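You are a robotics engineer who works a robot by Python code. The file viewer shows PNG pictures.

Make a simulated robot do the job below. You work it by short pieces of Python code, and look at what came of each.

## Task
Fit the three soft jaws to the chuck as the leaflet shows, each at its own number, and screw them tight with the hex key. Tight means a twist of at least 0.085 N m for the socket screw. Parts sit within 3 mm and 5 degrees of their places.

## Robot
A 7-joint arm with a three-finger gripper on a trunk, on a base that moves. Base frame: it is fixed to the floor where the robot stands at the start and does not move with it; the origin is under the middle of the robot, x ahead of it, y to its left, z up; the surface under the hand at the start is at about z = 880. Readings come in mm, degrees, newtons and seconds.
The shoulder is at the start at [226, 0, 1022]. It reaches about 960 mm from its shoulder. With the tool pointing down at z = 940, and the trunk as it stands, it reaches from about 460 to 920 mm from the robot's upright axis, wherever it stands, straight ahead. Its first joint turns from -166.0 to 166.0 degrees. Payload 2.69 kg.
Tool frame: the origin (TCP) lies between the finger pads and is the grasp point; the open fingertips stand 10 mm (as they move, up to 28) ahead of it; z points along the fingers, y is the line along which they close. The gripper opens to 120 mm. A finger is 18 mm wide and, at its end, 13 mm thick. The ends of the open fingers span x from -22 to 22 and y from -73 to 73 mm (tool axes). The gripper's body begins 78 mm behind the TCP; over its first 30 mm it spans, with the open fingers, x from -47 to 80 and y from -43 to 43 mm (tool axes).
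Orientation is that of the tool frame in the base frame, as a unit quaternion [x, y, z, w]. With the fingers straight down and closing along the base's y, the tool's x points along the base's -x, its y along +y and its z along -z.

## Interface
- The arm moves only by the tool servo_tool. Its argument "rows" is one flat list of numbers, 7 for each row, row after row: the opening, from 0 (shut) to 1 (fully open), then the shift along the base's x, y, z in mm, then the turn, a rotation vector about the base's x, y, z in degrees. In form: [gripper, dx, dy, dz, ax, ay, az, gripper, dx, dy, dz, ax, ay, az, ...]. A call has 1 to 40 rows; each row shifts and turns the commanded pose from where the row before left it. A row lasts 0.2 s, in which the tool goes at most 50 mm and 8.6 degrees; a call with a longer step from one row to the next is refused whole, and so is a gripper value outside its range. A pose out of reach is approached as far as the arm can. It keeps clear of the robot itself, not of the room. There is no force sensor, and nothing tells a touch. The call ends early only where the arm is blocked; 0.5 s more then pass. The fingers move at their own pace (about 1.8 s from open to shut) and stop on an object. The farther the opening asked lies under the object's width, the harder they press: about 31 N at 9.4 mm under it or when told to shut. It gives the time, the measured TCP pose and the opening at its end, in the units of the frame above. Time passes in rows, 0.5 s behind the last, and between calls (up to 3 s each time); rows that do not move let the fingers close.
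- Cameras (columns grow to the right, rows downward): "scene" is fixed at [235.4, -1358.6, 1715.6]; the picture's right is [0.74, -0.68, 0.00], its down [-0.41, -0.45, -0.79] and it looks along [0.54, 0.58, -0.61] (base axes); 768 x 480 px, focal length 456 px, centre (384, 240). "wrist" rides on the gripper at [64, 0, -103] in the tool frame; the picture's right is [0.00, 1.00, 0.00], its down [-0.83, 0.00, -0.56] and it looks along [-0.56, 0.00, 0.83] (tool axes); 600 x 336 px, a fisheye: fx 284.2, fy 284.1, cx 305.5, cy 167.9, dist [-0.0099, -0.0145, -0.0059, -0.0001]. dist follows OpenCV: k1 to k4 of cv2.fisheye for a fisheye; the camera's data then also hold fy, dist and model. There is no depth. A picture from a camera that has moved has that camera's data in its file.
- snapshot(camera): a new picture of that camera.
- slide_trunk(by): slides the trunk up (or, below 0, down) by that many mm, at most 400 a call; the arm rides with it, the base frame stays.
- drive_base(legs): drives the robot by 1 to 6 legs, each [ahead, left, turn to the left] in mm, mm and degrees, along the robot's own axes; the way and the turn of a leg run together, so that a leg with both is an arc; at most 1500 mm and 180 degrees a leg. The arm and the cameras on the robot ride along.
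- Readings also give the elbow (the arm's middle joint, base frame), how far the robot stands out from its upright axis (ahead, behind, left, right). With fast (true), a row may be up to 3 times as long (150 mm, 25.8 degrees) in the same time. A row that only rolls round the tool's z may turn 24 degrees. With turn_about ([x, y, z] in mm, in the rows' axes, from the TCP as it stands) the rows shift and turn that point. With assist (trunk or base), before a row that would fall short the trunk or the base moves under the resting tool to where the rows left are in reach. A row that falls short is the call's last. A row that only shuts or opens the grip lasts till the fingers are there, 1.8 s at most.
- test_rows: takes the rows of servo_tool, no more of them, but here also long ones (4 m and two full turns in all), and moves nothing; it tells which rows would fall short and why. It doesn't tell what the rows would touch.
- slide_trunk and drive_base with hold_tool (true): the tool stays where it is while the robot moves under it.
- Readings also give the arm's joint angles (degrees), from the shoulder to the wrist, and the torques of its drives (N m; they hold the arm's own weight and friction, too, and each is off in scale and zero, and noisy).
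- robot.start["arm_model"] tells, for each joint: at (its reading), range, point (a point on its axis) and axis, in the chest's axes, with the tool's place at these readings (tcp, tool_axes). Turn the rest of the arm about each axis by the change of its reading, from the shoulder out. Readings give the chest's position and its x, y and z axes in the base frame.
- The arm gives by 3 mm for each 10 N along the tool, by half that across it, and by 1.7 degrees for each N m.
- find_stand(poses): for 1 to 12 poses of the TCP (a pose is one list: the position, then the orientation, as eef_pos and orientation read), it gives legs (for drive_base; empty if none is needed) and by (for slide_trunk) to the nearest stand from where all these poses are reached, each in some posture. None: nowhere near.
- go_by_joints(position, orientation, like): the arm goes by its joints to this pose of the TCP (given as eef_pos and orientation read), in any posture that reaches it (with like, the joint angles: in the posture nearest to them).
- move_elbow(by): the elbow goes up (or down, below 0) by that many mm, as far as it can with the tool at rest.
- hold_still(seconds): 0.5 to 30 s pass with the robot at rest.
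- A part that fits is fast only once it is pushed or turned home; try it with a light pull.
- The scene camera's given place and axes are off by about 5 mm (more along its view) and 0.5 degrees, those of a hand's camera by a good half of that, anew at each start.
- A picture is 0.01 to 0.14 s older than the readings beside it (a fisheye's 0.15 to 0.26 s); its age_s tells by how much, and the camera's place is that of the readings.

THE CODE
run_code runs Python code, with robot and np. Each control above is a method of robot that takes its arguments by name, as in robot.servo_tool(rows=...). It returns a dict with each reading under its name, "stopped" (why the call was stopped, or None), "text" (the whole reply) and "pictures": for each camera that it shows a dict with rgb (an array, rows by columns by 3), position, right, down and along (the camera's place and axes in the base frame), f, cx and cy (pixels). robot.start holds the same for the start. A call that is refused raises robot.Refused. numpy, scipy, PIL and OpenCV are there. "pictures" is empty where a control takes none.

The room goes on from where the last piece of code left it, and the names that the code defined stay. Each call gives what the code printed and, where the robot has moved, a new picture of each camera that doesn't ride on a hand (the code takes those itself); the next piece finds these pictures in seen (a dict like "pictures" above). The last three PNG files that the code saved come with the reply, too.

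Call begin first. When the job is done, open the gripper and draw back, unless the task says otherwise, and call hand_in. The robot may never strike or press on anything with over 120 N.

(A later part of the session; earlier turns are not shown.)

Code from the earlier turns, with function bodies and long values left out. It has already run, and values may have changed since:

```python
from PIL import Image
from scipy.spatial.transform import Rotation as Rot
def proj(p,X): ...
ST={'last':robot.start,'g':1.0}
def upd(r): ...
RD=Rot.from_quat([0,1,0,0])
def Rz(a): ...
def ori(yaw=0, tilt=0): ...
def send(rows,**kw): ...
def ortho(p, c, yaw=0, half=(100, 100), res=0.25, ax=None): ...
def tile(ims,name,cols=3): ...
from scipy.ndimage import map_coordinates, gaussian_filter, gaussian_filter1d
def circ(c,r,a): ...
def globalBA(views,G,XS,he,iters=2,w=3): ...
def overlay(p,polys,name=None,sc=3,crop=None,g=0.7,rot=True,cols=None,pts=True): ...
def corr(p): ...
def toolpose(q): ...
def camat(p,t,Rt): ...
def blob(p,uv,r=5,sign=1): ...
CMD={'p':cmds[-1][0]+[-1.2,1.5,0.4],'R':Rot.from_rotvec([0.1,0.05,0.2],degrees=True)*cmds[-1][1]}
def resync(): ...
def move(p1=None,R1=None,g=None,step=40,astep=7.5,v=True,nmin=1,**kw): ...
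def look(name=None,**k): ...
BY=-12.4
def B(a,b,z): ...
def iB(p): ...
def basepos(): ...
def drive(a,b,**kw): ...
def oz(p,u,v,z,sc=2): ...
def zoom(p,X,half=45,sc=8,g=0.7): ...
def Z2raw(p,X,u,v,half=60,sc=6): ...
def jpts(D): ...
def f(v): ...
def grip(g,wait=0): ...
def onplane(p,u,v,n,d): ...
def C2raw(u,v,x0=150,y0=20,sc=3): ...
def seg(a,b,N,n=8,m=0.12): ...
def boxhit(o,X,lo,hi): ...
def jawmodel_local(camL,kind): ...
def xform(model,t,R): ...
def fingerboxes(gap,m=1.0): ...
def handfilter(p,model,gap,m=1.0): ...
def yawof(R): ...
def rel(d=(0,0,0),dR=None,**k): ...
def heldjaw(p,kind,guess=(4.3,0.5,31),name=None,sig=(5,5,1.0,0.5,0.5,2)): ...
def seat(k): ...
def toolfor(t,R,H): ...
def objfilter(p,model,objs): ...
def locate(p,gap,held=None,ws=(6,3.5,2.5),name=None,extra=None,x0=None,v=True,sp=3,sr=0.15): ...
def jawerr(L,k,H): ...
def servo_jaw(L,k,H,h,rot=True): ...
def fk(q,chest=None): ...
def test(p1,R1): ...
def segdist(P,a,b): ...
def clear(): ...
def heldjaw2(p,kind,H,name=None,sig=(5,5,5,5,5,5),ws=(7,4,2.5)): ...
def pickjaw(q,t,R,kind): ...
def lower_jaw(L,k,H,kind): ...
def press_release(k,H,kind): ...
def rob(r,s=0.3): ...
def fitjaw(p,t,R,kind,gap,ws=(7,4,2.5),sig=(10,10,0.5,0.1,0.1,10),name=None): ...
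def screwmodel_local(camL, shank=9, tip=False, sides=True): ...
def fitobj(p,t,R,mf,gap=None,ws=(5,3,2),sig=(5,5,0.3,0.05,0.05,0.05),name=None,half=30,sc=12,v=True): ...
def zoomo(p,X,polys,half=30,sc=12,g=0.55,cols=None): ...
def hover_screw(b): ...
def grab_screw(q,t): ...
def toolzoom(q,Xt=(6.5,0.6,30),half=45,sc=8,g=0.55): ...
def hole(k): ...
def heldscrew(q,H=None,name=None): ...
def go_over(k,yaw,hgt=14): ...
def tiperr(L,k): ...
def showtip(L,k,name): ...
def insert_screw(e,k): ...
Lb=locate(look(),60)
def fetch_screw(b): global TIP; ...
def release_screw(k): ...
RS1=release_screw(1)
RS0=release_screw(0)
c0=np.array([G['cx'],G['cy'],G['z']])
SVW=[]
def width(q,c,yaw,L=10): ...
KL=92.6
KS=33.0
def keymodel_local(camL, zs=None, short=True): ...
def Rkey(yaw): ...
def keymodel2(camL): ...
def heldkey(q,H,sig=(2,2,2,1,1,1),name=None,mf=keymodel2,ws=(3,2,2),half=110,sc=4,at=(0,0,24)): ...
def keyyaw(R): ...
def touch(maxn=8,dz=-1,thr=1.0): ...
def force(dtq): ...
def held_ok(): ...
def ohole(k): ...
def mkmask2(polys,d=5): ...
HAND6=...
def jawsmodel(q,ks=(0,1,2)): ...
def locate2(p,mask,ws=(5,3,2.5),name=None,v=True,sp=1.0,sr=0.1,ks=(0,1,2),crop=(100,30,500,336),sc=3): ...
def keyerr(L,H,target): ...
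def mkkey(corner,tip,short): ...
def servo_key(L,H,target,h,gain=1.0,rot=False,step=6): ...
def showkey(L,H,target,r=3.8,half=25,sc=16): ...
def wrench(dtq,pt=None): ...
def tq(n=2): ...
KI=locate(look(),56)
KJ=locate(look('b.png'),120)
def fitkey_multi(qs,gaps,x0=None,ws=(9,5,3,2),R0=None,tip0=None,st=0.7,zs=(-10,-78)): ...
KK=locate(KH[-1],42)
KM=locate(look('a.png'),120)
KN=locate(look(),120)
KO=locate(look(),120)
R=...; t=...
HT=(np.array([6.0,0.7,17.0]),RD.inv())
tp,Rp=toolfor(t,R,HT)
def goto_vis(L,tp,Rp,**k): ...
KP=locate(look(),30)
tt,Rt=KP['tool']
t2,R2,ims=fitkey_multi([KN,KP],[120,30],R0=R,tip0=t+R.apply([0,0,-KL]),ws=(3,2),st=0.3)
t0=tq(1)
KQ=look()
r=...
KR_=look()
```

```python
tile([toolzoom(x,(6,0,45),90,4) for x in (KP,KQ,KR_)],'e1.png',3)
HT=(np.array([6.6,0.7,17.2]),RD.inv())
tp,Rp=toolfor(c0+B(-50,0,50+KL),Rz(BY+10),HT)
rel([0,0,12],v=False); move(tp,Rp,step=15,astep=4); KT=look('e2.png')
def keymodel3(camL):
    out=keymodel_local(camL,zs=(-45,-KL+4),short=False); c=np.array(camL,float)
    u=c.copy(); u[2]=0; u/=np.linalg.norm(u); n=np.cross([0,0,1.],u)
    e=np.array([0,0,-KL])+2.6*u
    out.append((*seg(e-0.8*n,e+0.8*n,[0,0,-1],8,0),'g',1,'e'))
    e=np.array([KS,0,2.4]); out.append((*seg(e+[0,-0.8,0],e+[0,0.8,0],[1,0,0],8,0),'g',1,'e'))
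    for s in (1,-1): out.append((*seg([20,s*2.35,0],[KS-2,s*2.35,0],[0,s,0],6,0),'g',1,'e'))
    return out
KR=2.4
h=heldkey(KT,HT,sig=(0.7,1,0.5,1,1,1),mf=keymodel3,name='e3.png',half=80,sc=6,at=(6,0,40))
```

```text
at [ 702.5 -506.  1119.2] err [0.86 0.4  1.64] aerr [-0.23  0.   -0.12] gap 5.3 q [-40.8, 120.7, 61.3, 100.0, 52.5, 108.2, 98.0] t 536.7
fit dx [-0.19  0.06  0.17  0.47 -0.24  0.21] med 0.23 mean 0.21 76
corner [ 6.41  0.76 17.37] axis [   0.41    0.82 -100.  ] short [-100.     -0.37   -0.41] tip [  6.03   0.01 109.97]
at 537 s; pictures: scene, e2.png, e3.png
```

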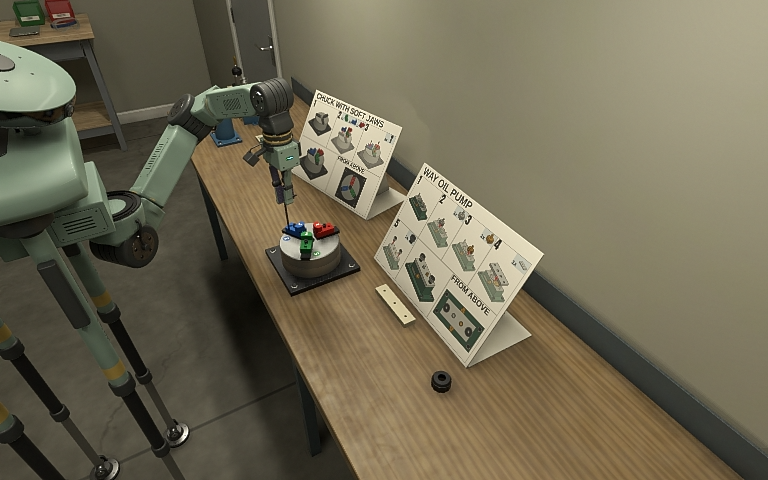

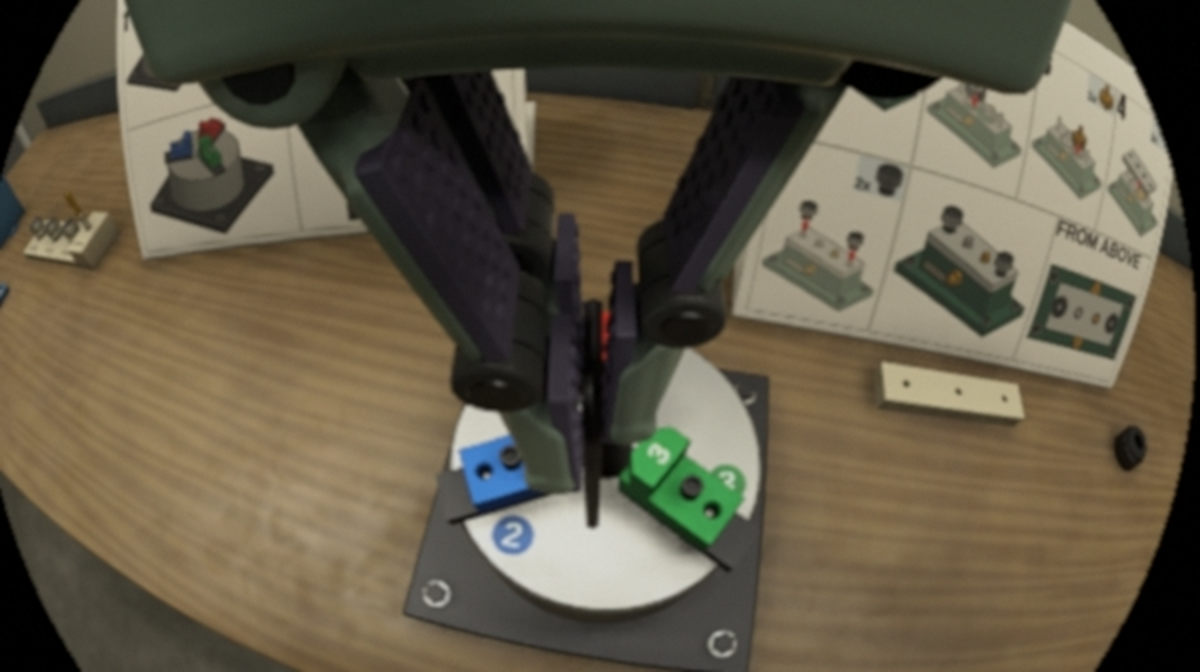

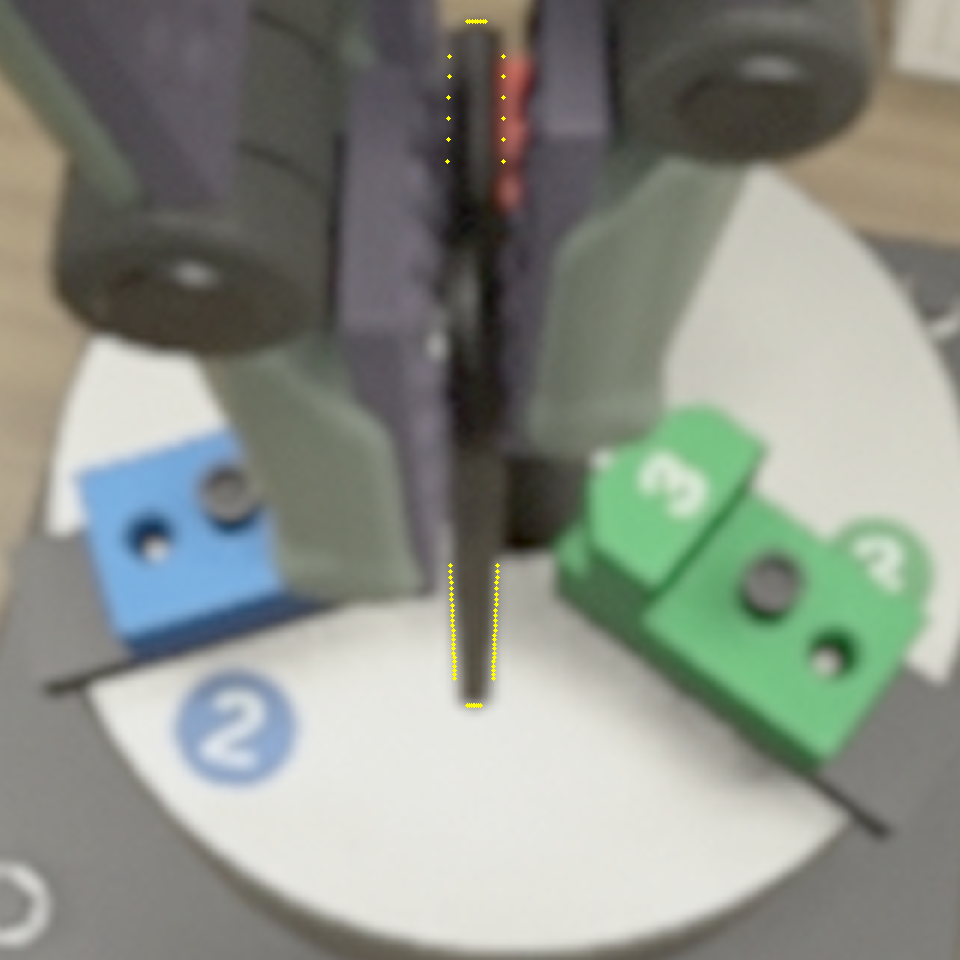

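```python
HT=(h[0],h[1])
MK2=mkmask2(HAND6+[[(582,298),(604,298),(604,530),(582,530)]])
L=locate2(KT,MK2,name='f1.png',crop=(180,150,420,336),sc=5); T=c0+B(-50,0,0); e=keyerr(L,HT,T)
servo_key(L,HT,T,4,step=10); L=locate2(look(),MK2); e=keyerr(L,HT,T); t0=tq(2)
for i in range(6):
    rel([0,0,-1],v=False); q=look(); L=locate2(q,MK2,v=False); F=wrench(np.array(q['tq'])-t0,T); e=keyerr(L,HT,T); print(F)
    if F[2]>3: break
hh=heldkey(q,HT,sig=(0.7,1,0.5,1,1,1),mf=keymodel3)
rel([0,0,5],v=False)
```

```text
locate dx [-0.5  -0.86  0.44  0.03  0.05  0.06] med 0.2 173
tip err bench [-0.14 -1.02 51.47] lean [-0.25  0.59]
locate dx [ 0.04 -0.58 -0.62 -0.02  0.08  0.08] med 0.2 185
tip err bench [-0.47 -0.01  3.91] lean [-0.17  0.75]
tip err bench [-0.51  0.03  2.83] lean [-0.21  0.73]
[-0.06 -0.05  0.09]
tip err bench [-0.49  0.06  1.72] lean [-0.2   0.73]
[-0.05 -0.05 -0.09]
tip err bench [-0.5   0.07  0.67] lean [-0.19  0.74]
[ 0.01 -0.01  0.4 ]
tip err bench [-0.48  0.06 -0.43] lean [-0.23  0.7 ]
[ 0.03 -0.01  0.36]
tip err bench [-0.55  0.02 -1.22] lean [-0.18  0.74]
[-0.07 -0.02  0.78]
tip err bench [-0.55  0.02 -1.24] lean [-0.2   0.78]
[ 0.2  -0.03  3.28]
fit dx [ 0.04 -0.03  0.2  -0.08 -0.05  0.24] med 0.19 mean 0.18 73
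corner [ 6.45  0.73 17.57] axis [   0.49    0.67 -100.  ] short [-100.     -0.79   -0.49] tip [  6.     0.11 110.17]
at 546 s; pictures: scene, f1.png
```

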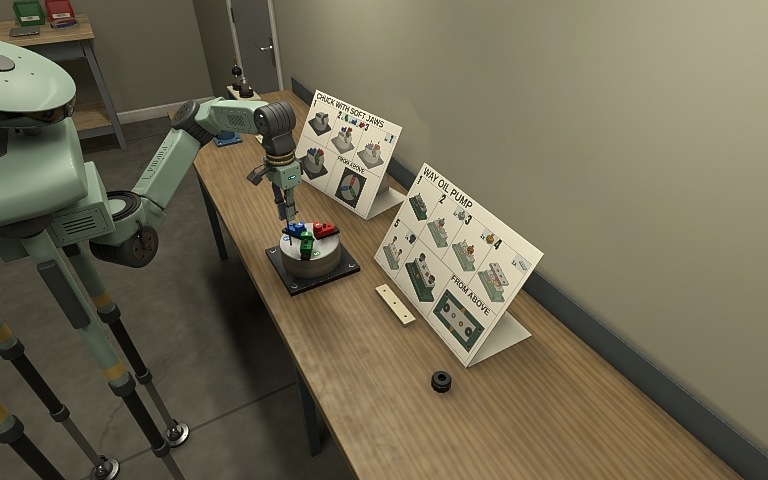

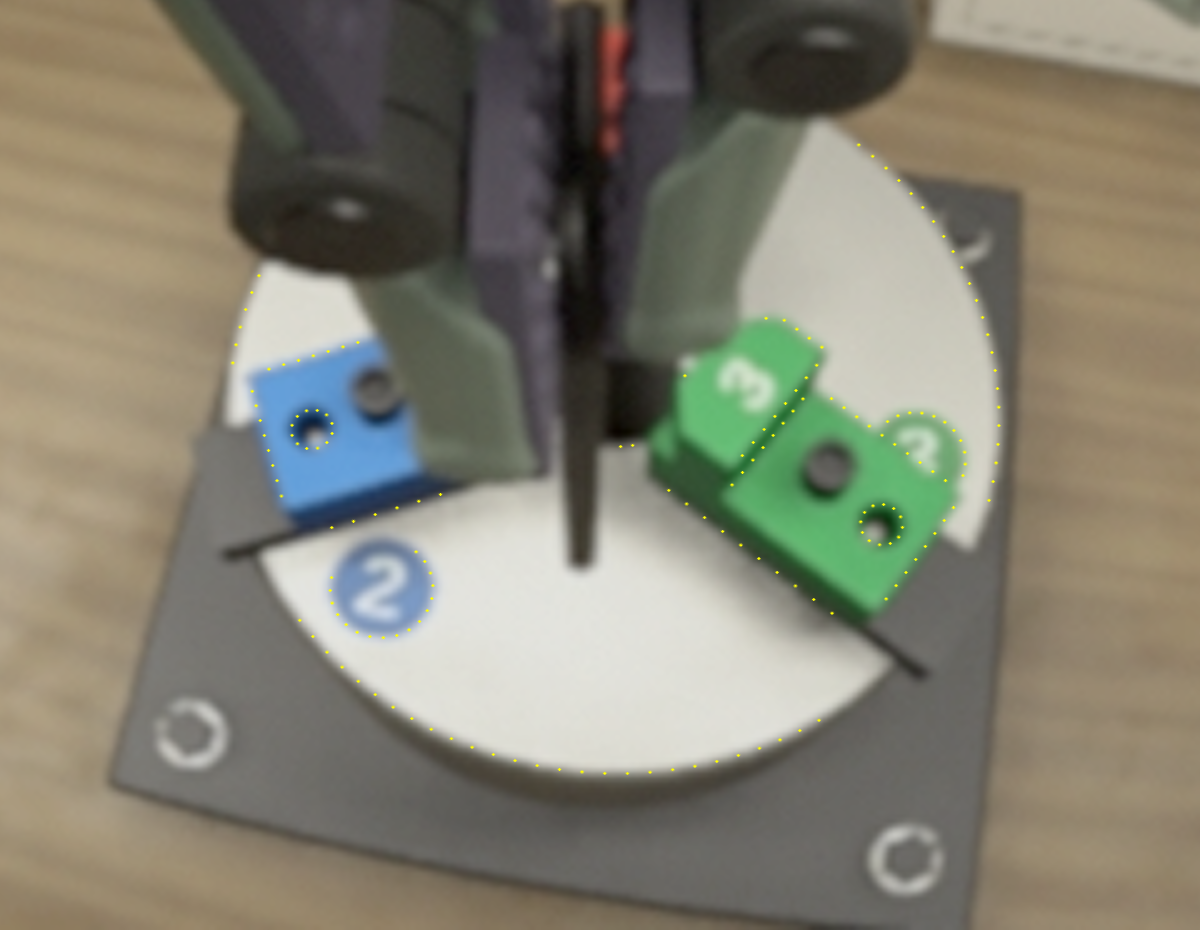

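```python
KTIP=np.array([6.35,0.05,108.75]); HT=mkkey([6.6,0.7,16.2],KTIP,[-1,-0.005,0])
HEAD={0:hole(0)+seat(0)[1].apply([-0.06,0.02,9.55]),1:hole(1)+seat(1)[1].apply([0,0.1,9.65]),2:hole(2)+seat(2)[1].apply([0.2,0,9.62])}
def headimg(q,c,res=0.03,half=6):
    im=ortho(q,c,0,half=(half,half),res=res).astype(float).mean(2); lo,hi=np.percentile(im[100:300,100:300],[1,99])
    im=np.clip((im-lo)/(hi-lo+1e-6)*220+15,0,255).astype(np.uint8); return np.stack([im]*3,2)
def hexphase(q,c):
    a=np.arange(0,360,5.); out=0
    for r in (2.5,2.8,3.1):
        uv=proj(q,circ(c,r,a)[0]); v=map_coordinates(q['rgb'].astype(float).mean(2),[uv[:,1],uv[:,0]],order=3)
        out=out+(v*np.exp(6j*np.radians(a))).mean()
    return out
sets={0:[RS0[1],SVW[0],SVW[1],SVW[2],SVW[3]],1:[RS1[1],SVW[0],SVW[2],SVW[3],SVW[4]],2:[Lb,SVW[0],SVW[2],SVW[3],SVW[4]]}
tile([headimg(q,HEAD[k]) for k in range(3) for q in sets[k]],'f2.png',5)
for k in range(3): print(k,[(round(abs(hexphase(q,HEAD[k])),2),round(np.degrees(np.angle(-hexphase(q,HEAD[k])))/6%60)) for q in sets[k]])
```

```text
0 [(np.float64(0.54), 2), (np.float64(1.83), 32), (np.float64(1.3), 28), (np.float64(0.53), 1), (np.float64(1.04), 26)]
1 [(np.float64(0.27), 56), (np.float64(0.3), 46), (np.float64(0.88), 17), (np.float64(0.83), 13), (np.float64(1.94), 8)]
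2 [(np.float64(0.63), 12), (np.float64(0.54), 14), (np.float64(0.61), 44), (np.float64(0.75), 9), (np.float64(1.27), 33)]
at 546 s; pictures: f2.png
```

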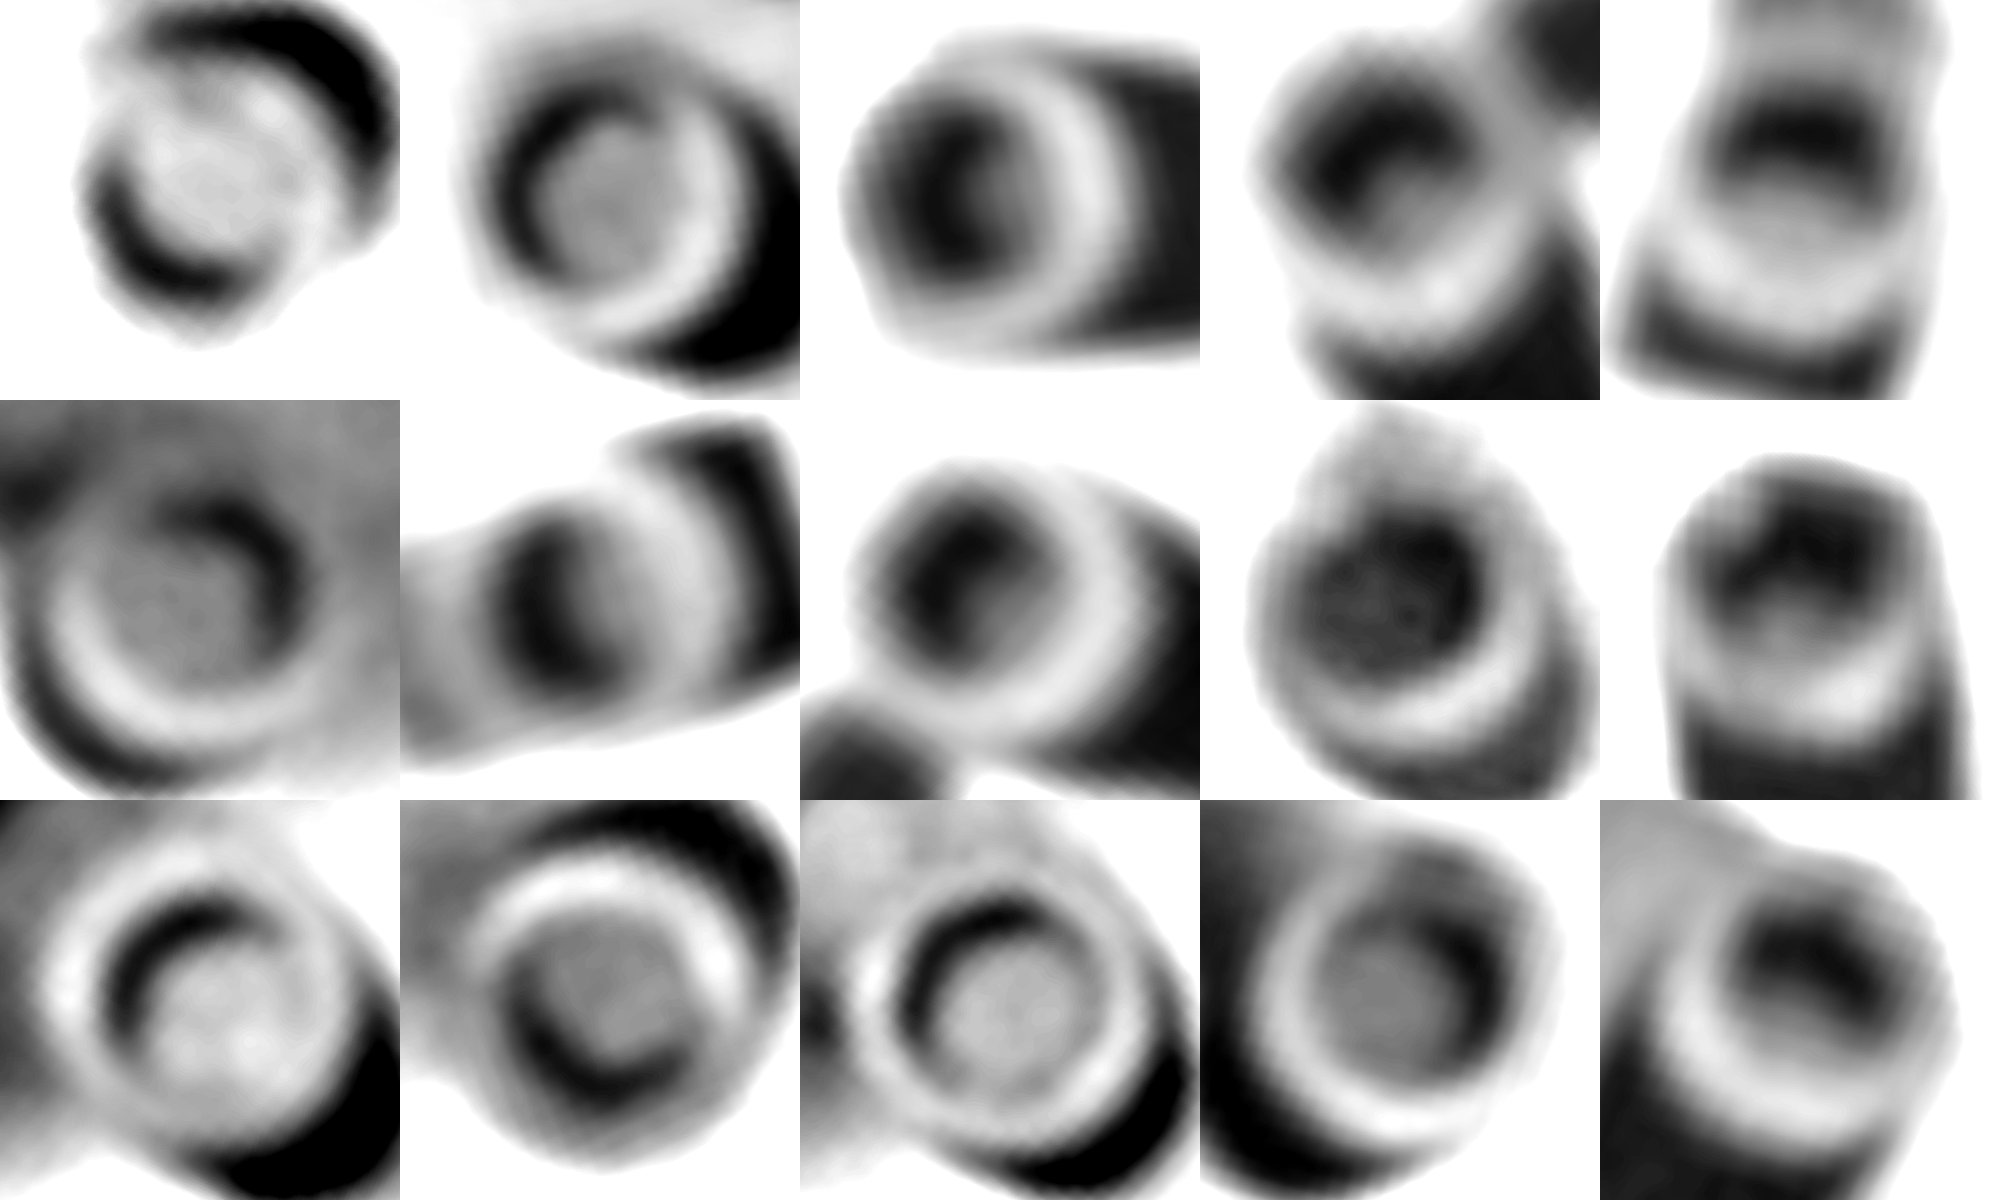

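```python
def cyaw(): return yawof(CMD['R']*RD.inv())
def spinrows(deg,dz=0,astep=8.0):
    n=max(1,int(np.ceil(abs(deg)/astep))); p,R=CMD['p'].copy(),CMD['R']; c=p+R.apply(KTIP); rows=[]
    for i in range(n):
        R=Rz(deg/n)*R; c=c+[0,0,dz/n]; p1=c-R.apply(KTIP); rows.append([ST['g'],*(p1-p),0,0,deg/n]); p=p1
    return rows,p,R
def spin(deg,dz=0,astep=8.0):
    rows,p,R=spinrows(deg,dz,astep); r=send(rows)
    if r['stopped']: print(r['text']); resync(); raise RuntimeError('stopped')
    CMD['p']=p; CMD['R']=R; return r
rel([0,0,45],step=15,v=False)
r=upd(robot.slide_trunk(by=10,hold_tool=True)); resync(); print(r['stopped'],r['trunk travel left (down, up)'])
drive(235,-230,hold_tool=True)
Rp=ori(cyaw()); move(HEAD[2]+[0,0,15]-Rp.apply(KTIP),Rp,step=15)
print(cyaw(),ST['last']['joint angles'])
rows,_,_=spinrows(227.6-cyaw()); print(robot.test_rows(rows=[float(x) for a in rows for x in a])['text'])
r=spin(227.6-cyaw()); print(r['text'])
L=locate2(look(),MK2,name='f3.png',crop=(180,150,420,336),sc=5); e=keyerr(L,HT,HEAD[2])
```

```text
None [-608.0, 5.0]
base (array([ 233.19, -227.94]), -10.9) stopped None tool [ 792.02 -342.   1115.1 ] elbow [ 687.55  -22.89 1220.8 ] 549.4
at [ 719.8 -552.1 1115.7] err [ 0.6  -1.62 -0.47] aerr [ 0.    0.11 -0.23] gap 5.3 q [-35.4, 119.0, 61.4, 101.1, 53.9, 108.5, 92.3] t 550.6
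-2.4058329966091425 [-35.4, 119.0, 61.4, 101.1, 53.9, 108.5, 92.3]
every row is in reach
clock: 556.9
eef_pos: [708.7, -555.3, 1115.9]
orientation: [0.916, 0.402, 0.001, 0.0]
finger_gap: 5.3
joint angles: [-35.6, 120.4, 61.6, 102.2, 52.7, 107.1, -138.6]
joint torques: [0.12, 13.22, -7.05, -2.89, 0.08, -0.09, 0.14]
elbow: [687.4, -217.7, 1224.3]
joints allow a turn about the tool's z of: [310.0, -30.0]
trunk travel left (down, up): [-606.0, 7.0]
robot x, y, heading: [178.9, -272.7, -10.9]
stands out: [629.0, 306.0, 306.0, 306.0]
chest position: [302.7, -295.6, 1028.7]
chest axes: [[0.9819, -0.1894, 0.0002], [0.1894, 0.9819, 0.0], [-0.0002, 0.0, 1.0]]
locate dx [-1.03  1.29  0.89  0.09  0.1   0.02] med 0.12 169
tip err bench [-0.29  0.68 15.42] lean [ 0.45 -0.18]
at 557 s; pictures: scene, f3.png
```

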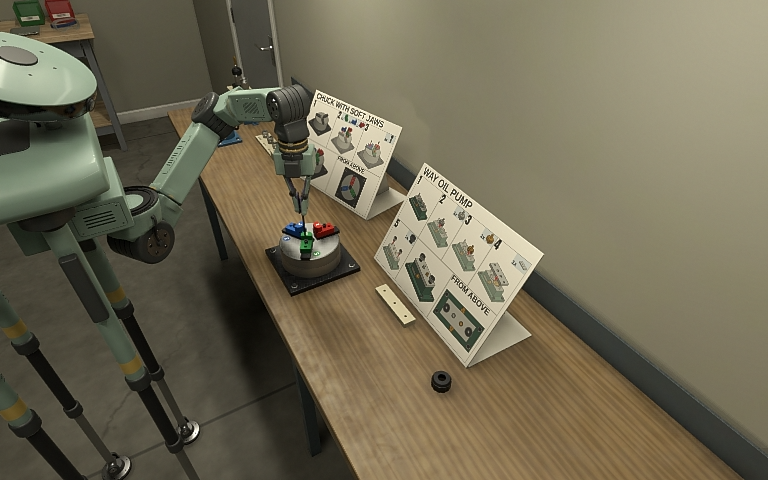

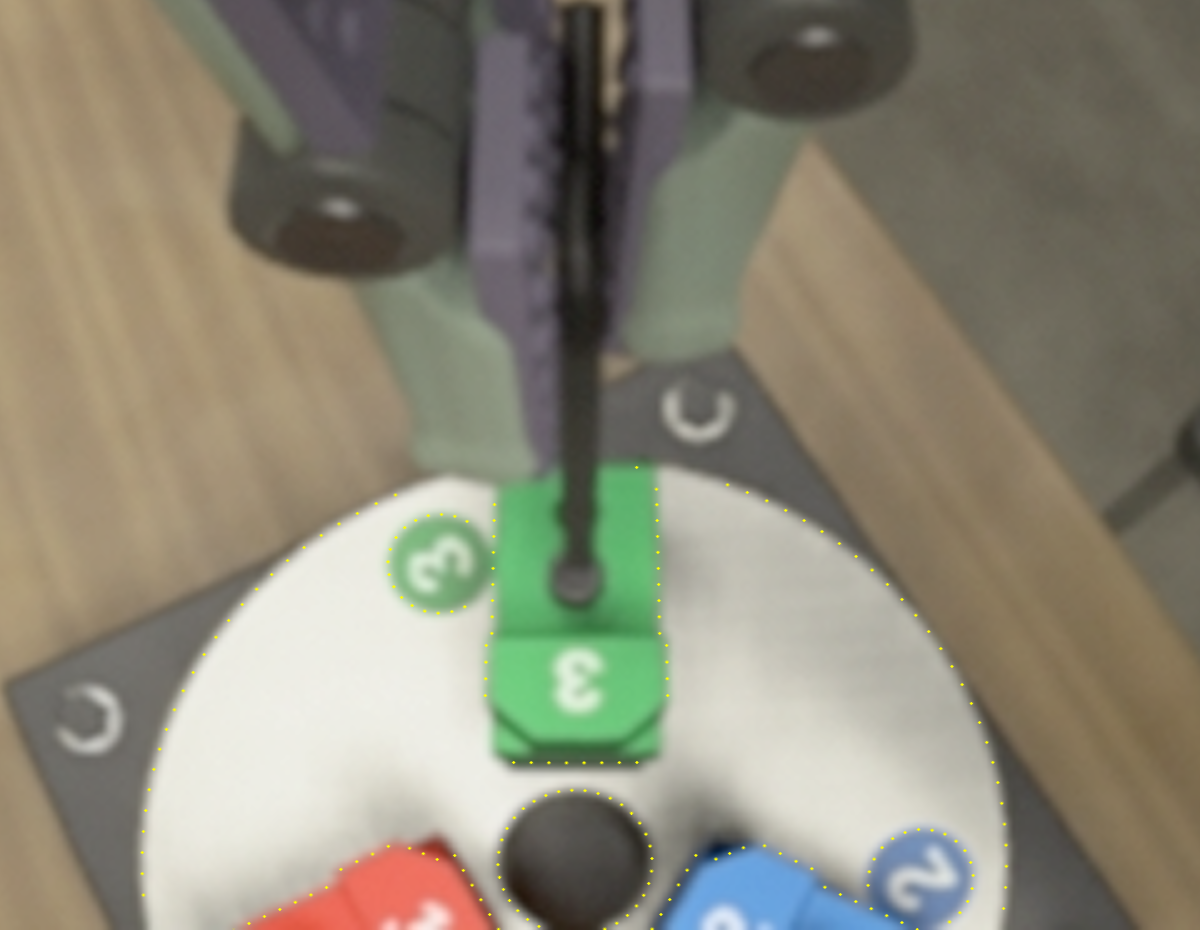

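```python
import inspect
L=locate2(look(),MK2); e=keyerr(L,HT,HEAD[2])
servo_key(L,HT,HEAD[2],3.0); held_ok()
L=locate2(look('g_a.png'),MK2); e=keyerr(L,HT,HEAD[2])
Image.fromarray(showkey(L,HT,HEAD[2])).save('g_b.png')
print(tq(2), ST['last']['joint angles'], ST['last']['clock'])
```

```text
locate dx [-0.9   1.25  0.76  0.09  0.1   0.  ] med 0.15 169
tip err bench [-0.22  0.67 15.29] lean [ 0.45 -0.18]
locate dx [-0.83  0.84  0.12  0.08  0.09 -0.01] med 0.16 171
tip err bench [-0.18  0.5   2.89] lean [ 0.41 -0.16]
[ 0.61 13.59 -7.04 -3.31  0.   -0.01  0.09] [-36.0, 119.6, 62.3, 104.0, 53.3, 105.8, -138.8] 560.2
at 560 s; pictures: scene, g_a.png, g_b.png
```

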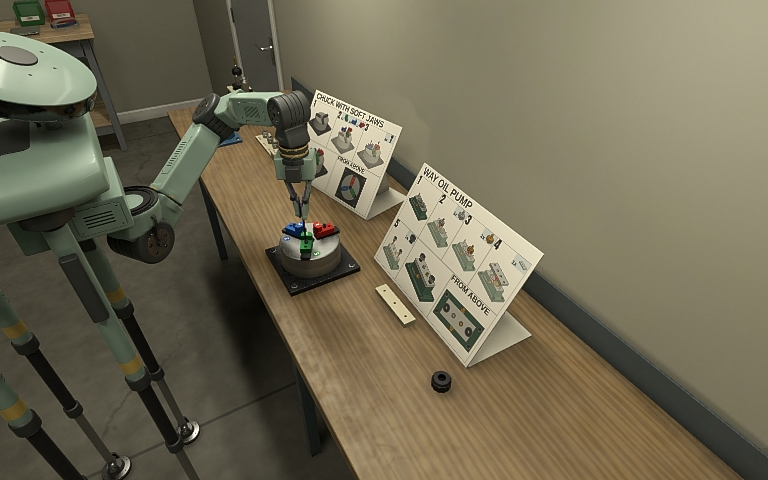

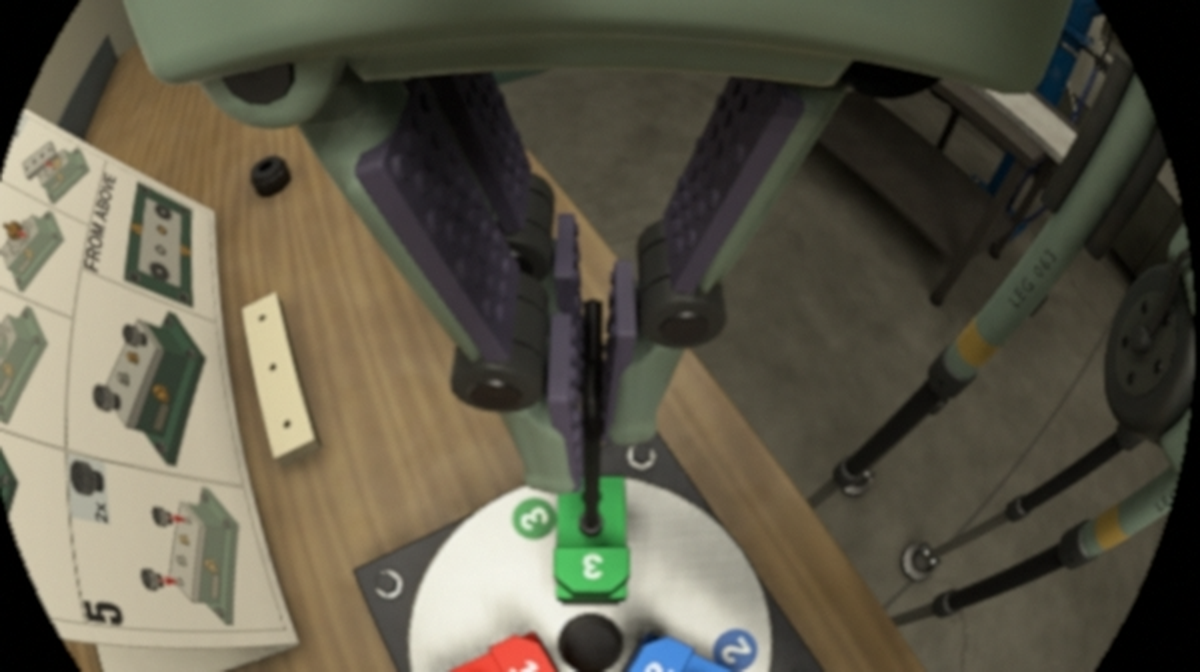

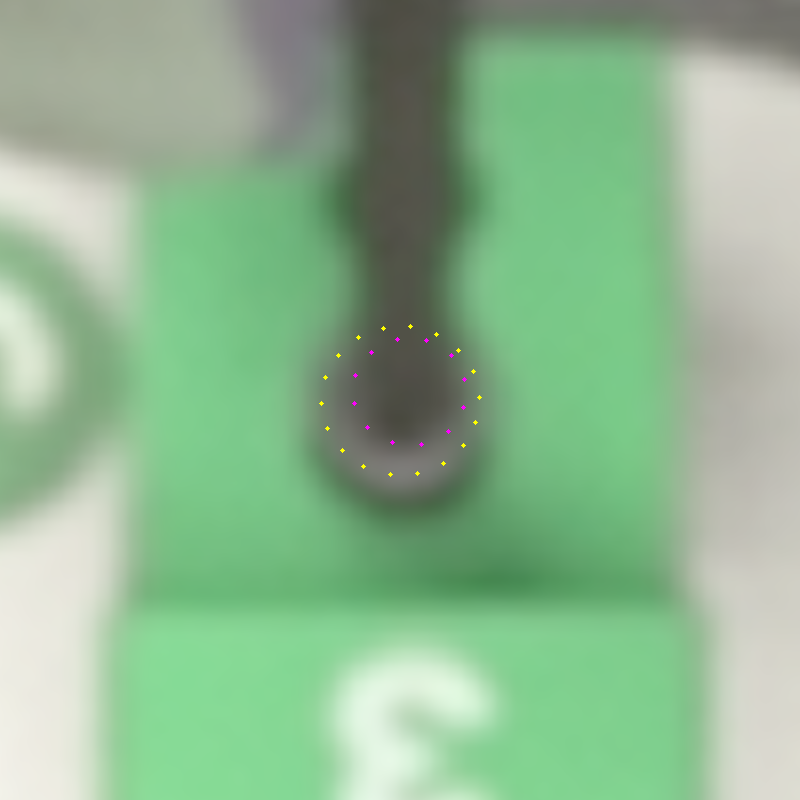

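```python
servo_key(L,HT,HEAD[2],1.5); 
L=locate2(look(),MK2); e=keyerr(L,HT,HEAD[2])
T0=tq(3); z0=CMD['p'][2]-e[2]; print(T0,z0)
def tipc(): return CMD['p']+CMD['R'].apply(KTIP)
for i in range(7):
    r=rel([0,0,-1],v=False); d=tq(1)-T0; f=wrench(d,tipc())
    print(round(CMD['p'][2]-z0,1),round(r['eef_pos'][2]-z0,1),d,f,r['finger_gap'])
    if f[2]>4: break
L=locate2(look(),MK2); e=keyerr(L,HT,HEAD[2])
Image.fromarray(showkey(L,HT,HEAD[2])).save('g_c.png')
```

```text
locate dx [-0.63  0.68  1.14  0.08  0.1  -0.04] med 0.14 172
tip err bench [ 0.62 -0.11  1.6 ] lean [ 0.44 -0.14]
[ 0.71 13.79 -6.97 -3.25 -0.01 -0.01  0.1 ] 1100.8913662821387
0.6 0.0 [-0.29 -0.42  0.17  0.29  0.17  0.12  0.  ] [-0.48 -0.33  0.93] 5.3
-0.4 -0.5 [-0.41 -0.26  0.11 -0.04  0.23  0.02  0.01] [-0.72 -0.05  0.42] 5.3
-1.4 -1.7 [-0.12  0.07 -0.12  0.11  0.17  0.02  0.01] [-0.45 -0.03 -0.15] 5.3
-2.4 -3.7 [-0.16 -0.15  0.25  0.37  0.08  0.02  0.02] [-0.22 -0.07  1.07] 5.3
-3.4 -3.8 [-0.19 -0.33  0.78  0.54  0.02  0.02 -0.01] [-0.09 -0.12  2.46] 5.3
-4.4 -3.8 [-0.08 -0.97  1.51  1.04 -0.08  0.01 -0.02] [ 0.17 -0.13  5.05] 5.3
locate dx [-0.67  1.14  1.1   0.09  0.11 -0.06] med 0.15 169
tip err bench [-0.2  -0.37 -2.17] lean [ 0.29 -0.21]
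at 569 s; pictures: scene, g_c.png
```

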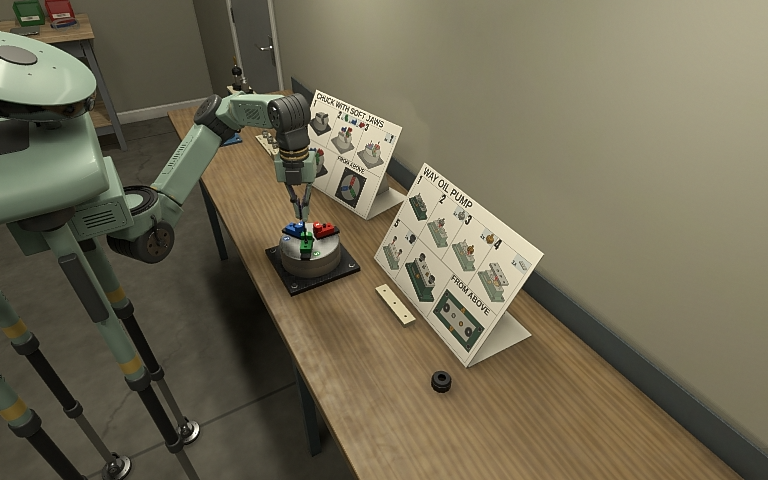

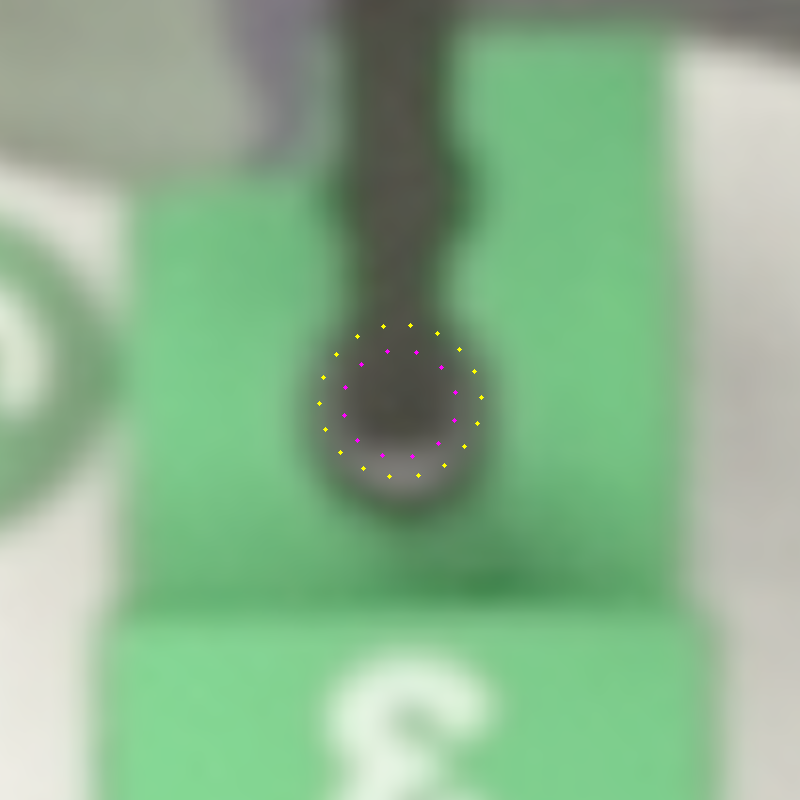

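```python
YAW=227.6
def status(tag='',T=None):
    global L,e
    L=locate2(look(),MK2,v=False); tt,Rt=L['tool']; tip=tt+Rt.apply(KTIP); e=tip-HEAD[KK]
    t=(np.array(L['tq'])+tq(1))/2; f=wrench(t-T0,tipc())
    print(tag,'yaw',round(YAW,1),'cmdz',round(CMD['p'][2]-z0,2),'tip',iB(e),'F',f,'t7',round(t[6],3),'tq',t[:6],'q7',L['q'][6],'gap',L['gap'])
    return f,t
KK=2
ims=[]
for i in range(4):
    spin(-20,0,astep=5); YAW-=20
    status()
    ims.append(showkey(L,HT,HEAD[2],sc=8))
Image.fromarray(np.hstack(ims)).save('g_d.png')
```

```text
yaw 207.6 cmdz -4.4 tip [-0.25 -0.36 -2.35] F [-0.29  0.12  4.89] t7 0.08 tq [ 0.67 13.4  -5.47 -2.    0.08 -0.08] q7 -122.3 gap 5.3
 yaw 187.6 cmdz -4.4 tip [-0.12 -0.01 -2.22] F [-0.8   0.34  4.87] t7 0.105 tq [ 0.53 13.75 -5.46 -1.8   0.27 -0.13] q7 -104.3 gap 5.3
 yaw 167.6 cmdz -4.4 tip [ 0.08 -0.34 -1.93] F [-0.85  0.54  5.34] t7 0.11 tq [ 0.61 13.72 -5.33 -1.69  0.3  -0.18] q7 -84.4 gap 5.3
 yaw 147.6 cmdz -4.4 tip [ 0.4   0.24 -2.16] F [-0.65  0.53  4.98] t7 0.09 tq [ 0.67 13.79 -5.4  -1.84  0.23 -0.18] q7 -63.8 gap 5.3
at 578 s; pictures: scene, g_d.png
```

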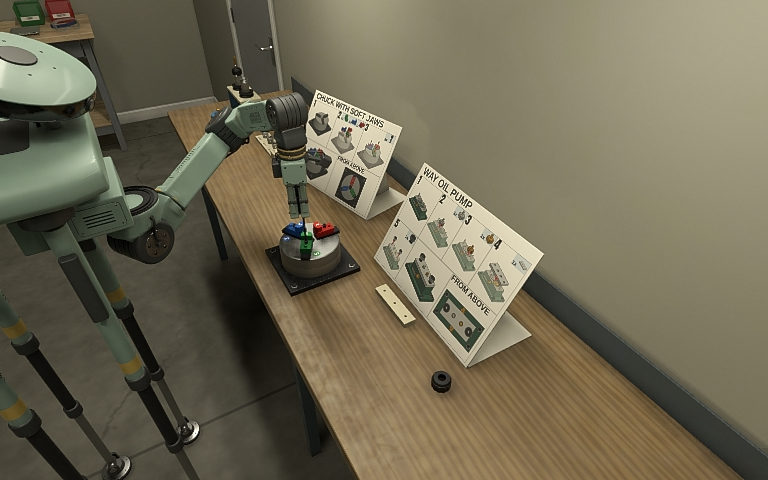

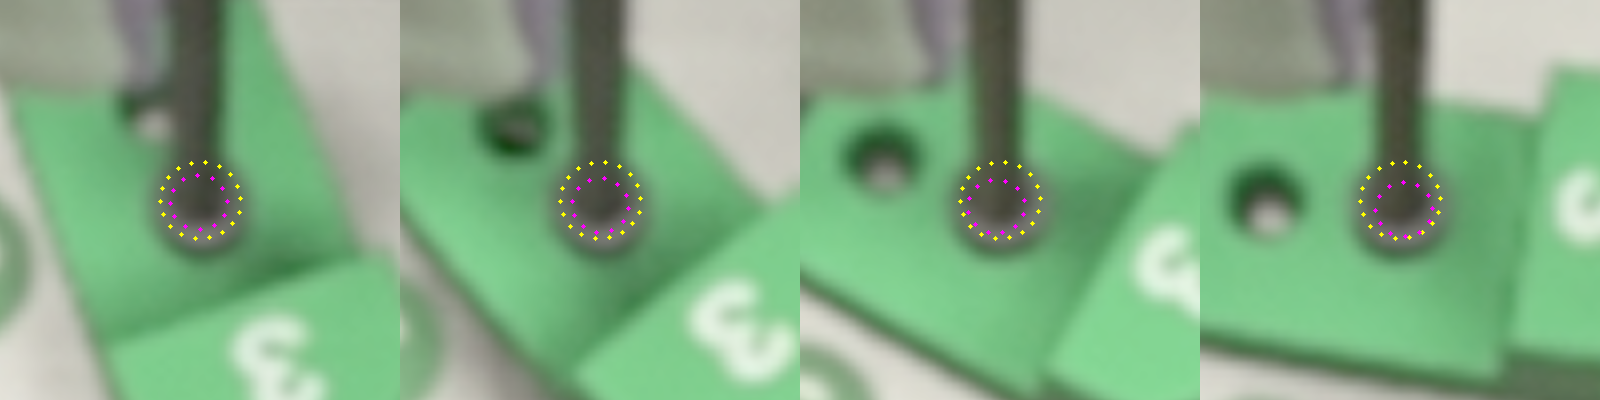

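```python
ims=[]
for i in range(5):
    spin(-40,-0.05,astep=7); YAW-=40
    f,t=status()
    ims.append(showkey(L,HT,HEAD[2],sc=6))
    if abs(t[6]-0.1)>0.1 or np.hypot(*f[:2])>4: break
Image.fromarray(np.hstack(ims)).save('g_e.png')
```

```text
yaw 107.6 cmdz -4.45 tip [ 0.79  0.09 -2.84] F [-0.44  0.63  5.26] t7 0.105 tq [ 0.77 13.57 -5.42 -1.75  0.17 -0.2 ] q7 -23.0 gap 5.3
 yaw 67.6 cmdz -4.5 tip [ 0.77 -0.43 -4.21] F [-0.1   0.41  4.69] t7 0.075 tq [ 0.72 13.71 -5.65 -1.6   0.08 -0.15] q7 17.4 gap 5.3
 yaw 27.6 cmdz -4.55 tip [ 0.57 -1.58 -3.85] F [-0.34 -0.06  4.92] t7 0.085 tq [ 0.58 13.94 -5.41 -1.54  0.18  0.01] q7 58.1 gap 5.3
 yaw -12.4 cmdz -4.6 tip [-0.63 -1.37 -3.12] F [ 0.57 -0.16  2.31] t7 0.085 tq [ 0.78 14.55 -6.28 -1.61 -0.12  0.  ] q7 97.6 gap 5.3
 yaw -52.4 cmdz -4.65 tip [-1.03 -0.44 -2.89] F [ 0.01 -0.38  3.04] t7 0.08 tq [ 0.6  14.39 -5.98 -1.63  0.06  0.08] q7 137.4 gap 5.3
at 590 s; pictures: scene, g_e.png
```

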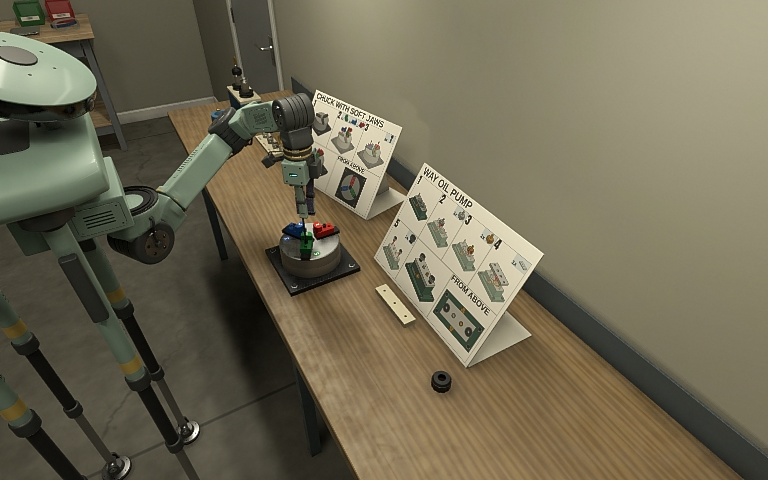

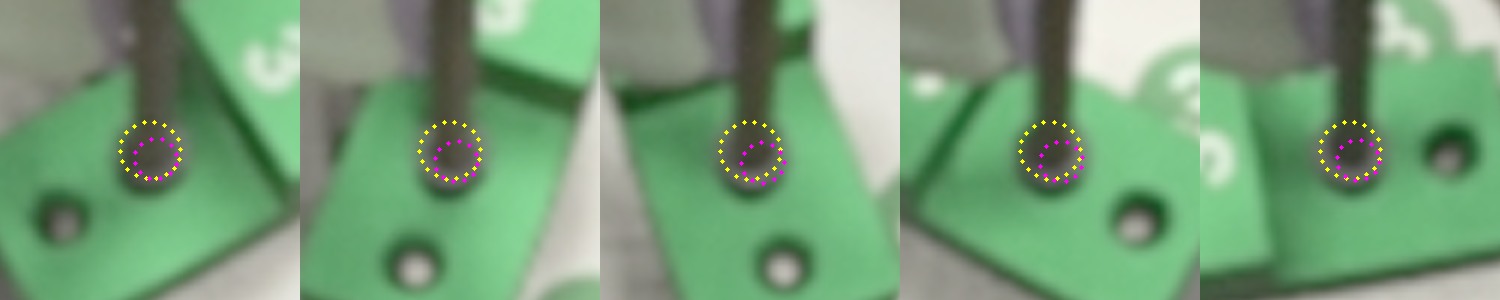

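```python
TURN={0:0,1:0,2:280}
def lower_in(zstart,zmin,thr=3.5,step=0.7):
    # from free air, go down until the press passes thr
    global T0
    if CMD['p'][2]-z0>zstart: rel([0,0,zstart-(CMD['p'][2]-z0)],step=3,v=False)
    T0=tq(2); out=[]
    while CMD['p'][2]-z0>zmin:
        r=rel([0,0,-step],v=False); f=wrench((np.array(r['joint torques'])+tq(1))/2-T0,tipc()); out.append((round(CMD['p'][2]-z0,1),*np.round(f,1)))
        if f[2]>thr: break
    print('in:',' '.join('%.1f:(%.1f,%.1f,%.1f)'%o for o in out)); held_ok(); return out[-1]
def rewind(deg,up=8):
    global YAW
    spin(2.5); YAW+=2.5
    rel([0,0,up],step=3,v=False); held_ok()
    spin(deg,0,astep=8.4); YAW+=deg; held_ok()
rewind(300)
status('free')
Image.fromarray(showkey(L,HT,HEAD[2])).save('g_f.png')
```

```text
free yaw 250.1 cmdz 3.35 tip [-0.59 -0.5   3.56] F [-0.08 -0.09  0.19] t7 0.115 tq [ 0.57 13.45 -6.88 -3.42  0.    0.03] q7 -159.6 gap 5.3
at 600 s; pictures: scene, g_f.png
```

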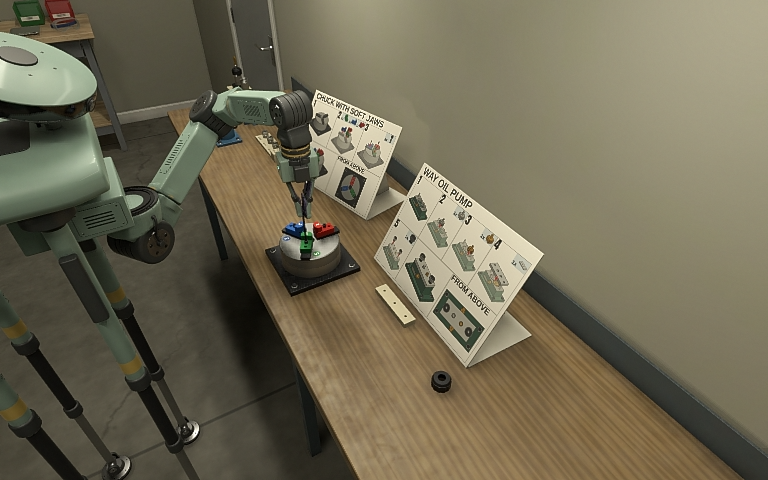

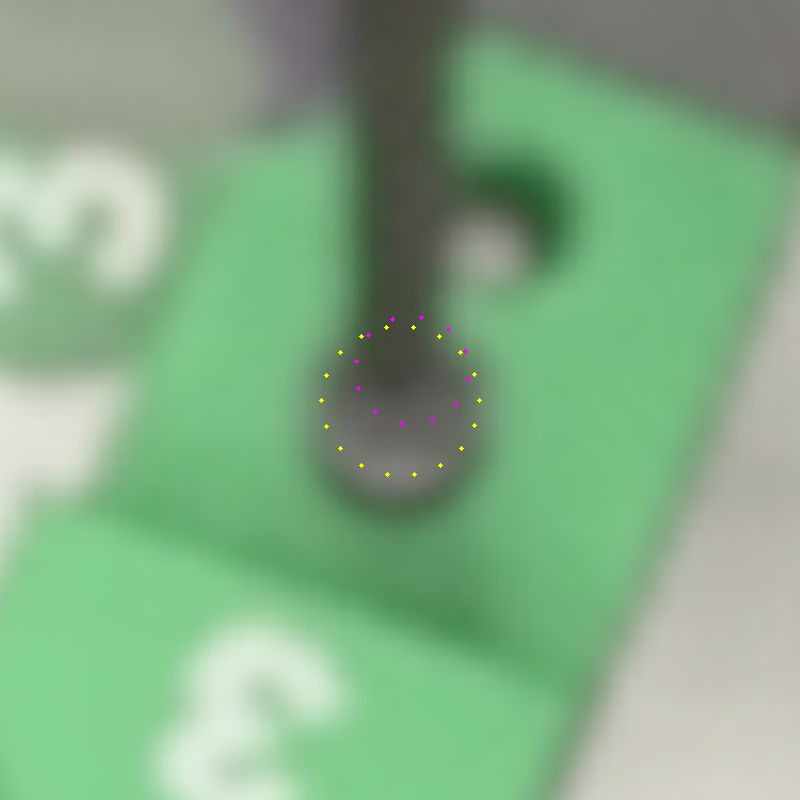

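```python
h=heldkey(L,HT,sig=(0.7,1,0.5,1,1,1),mf=keymodel3)
lower_in(1.0,-7.5)
status('in')
Image.fromarray(showkey(L,HT,HEAD[2])).save('g_g.png')
```

```text
fit dx [ 0.17  0.22  0.17 -0.32  0.52  0.3 ] med 0.22 mean 0.06 74
corner [ 6.77  0.92 16.33] axis [  -0.63    0.14 -100.  ] short [-99.99  -1.02   0.63] tip [  7.36   0.8  108.92]
in: 0.3:(-0.1,-0.1,0.8) -0.4:(-0.0,0.1,0.4) -1.1:(0.2,0.7,2.1) -1.8:(0.4,1.1,3.2) -2.5:(0.4,0.9,2.5) -3.2:(0.9,1.5,1.6) -3.9:(0.9,1.1,0.4) -4.6:(1.2,1.7,3.4) -5.3:(0.9,1.2,6.0)
in yaw 250.1 cmdz -5.3 tip [-1.35  0.33 -3.2 ] F [1.   1.   5.74] t7 0.095 tq [ 1.25 12.53 -5.63 -2.2  -0.36 -0.36] q7 -160.7 gap 5.3
at 611 s; pictures: scene, g_g.png
```

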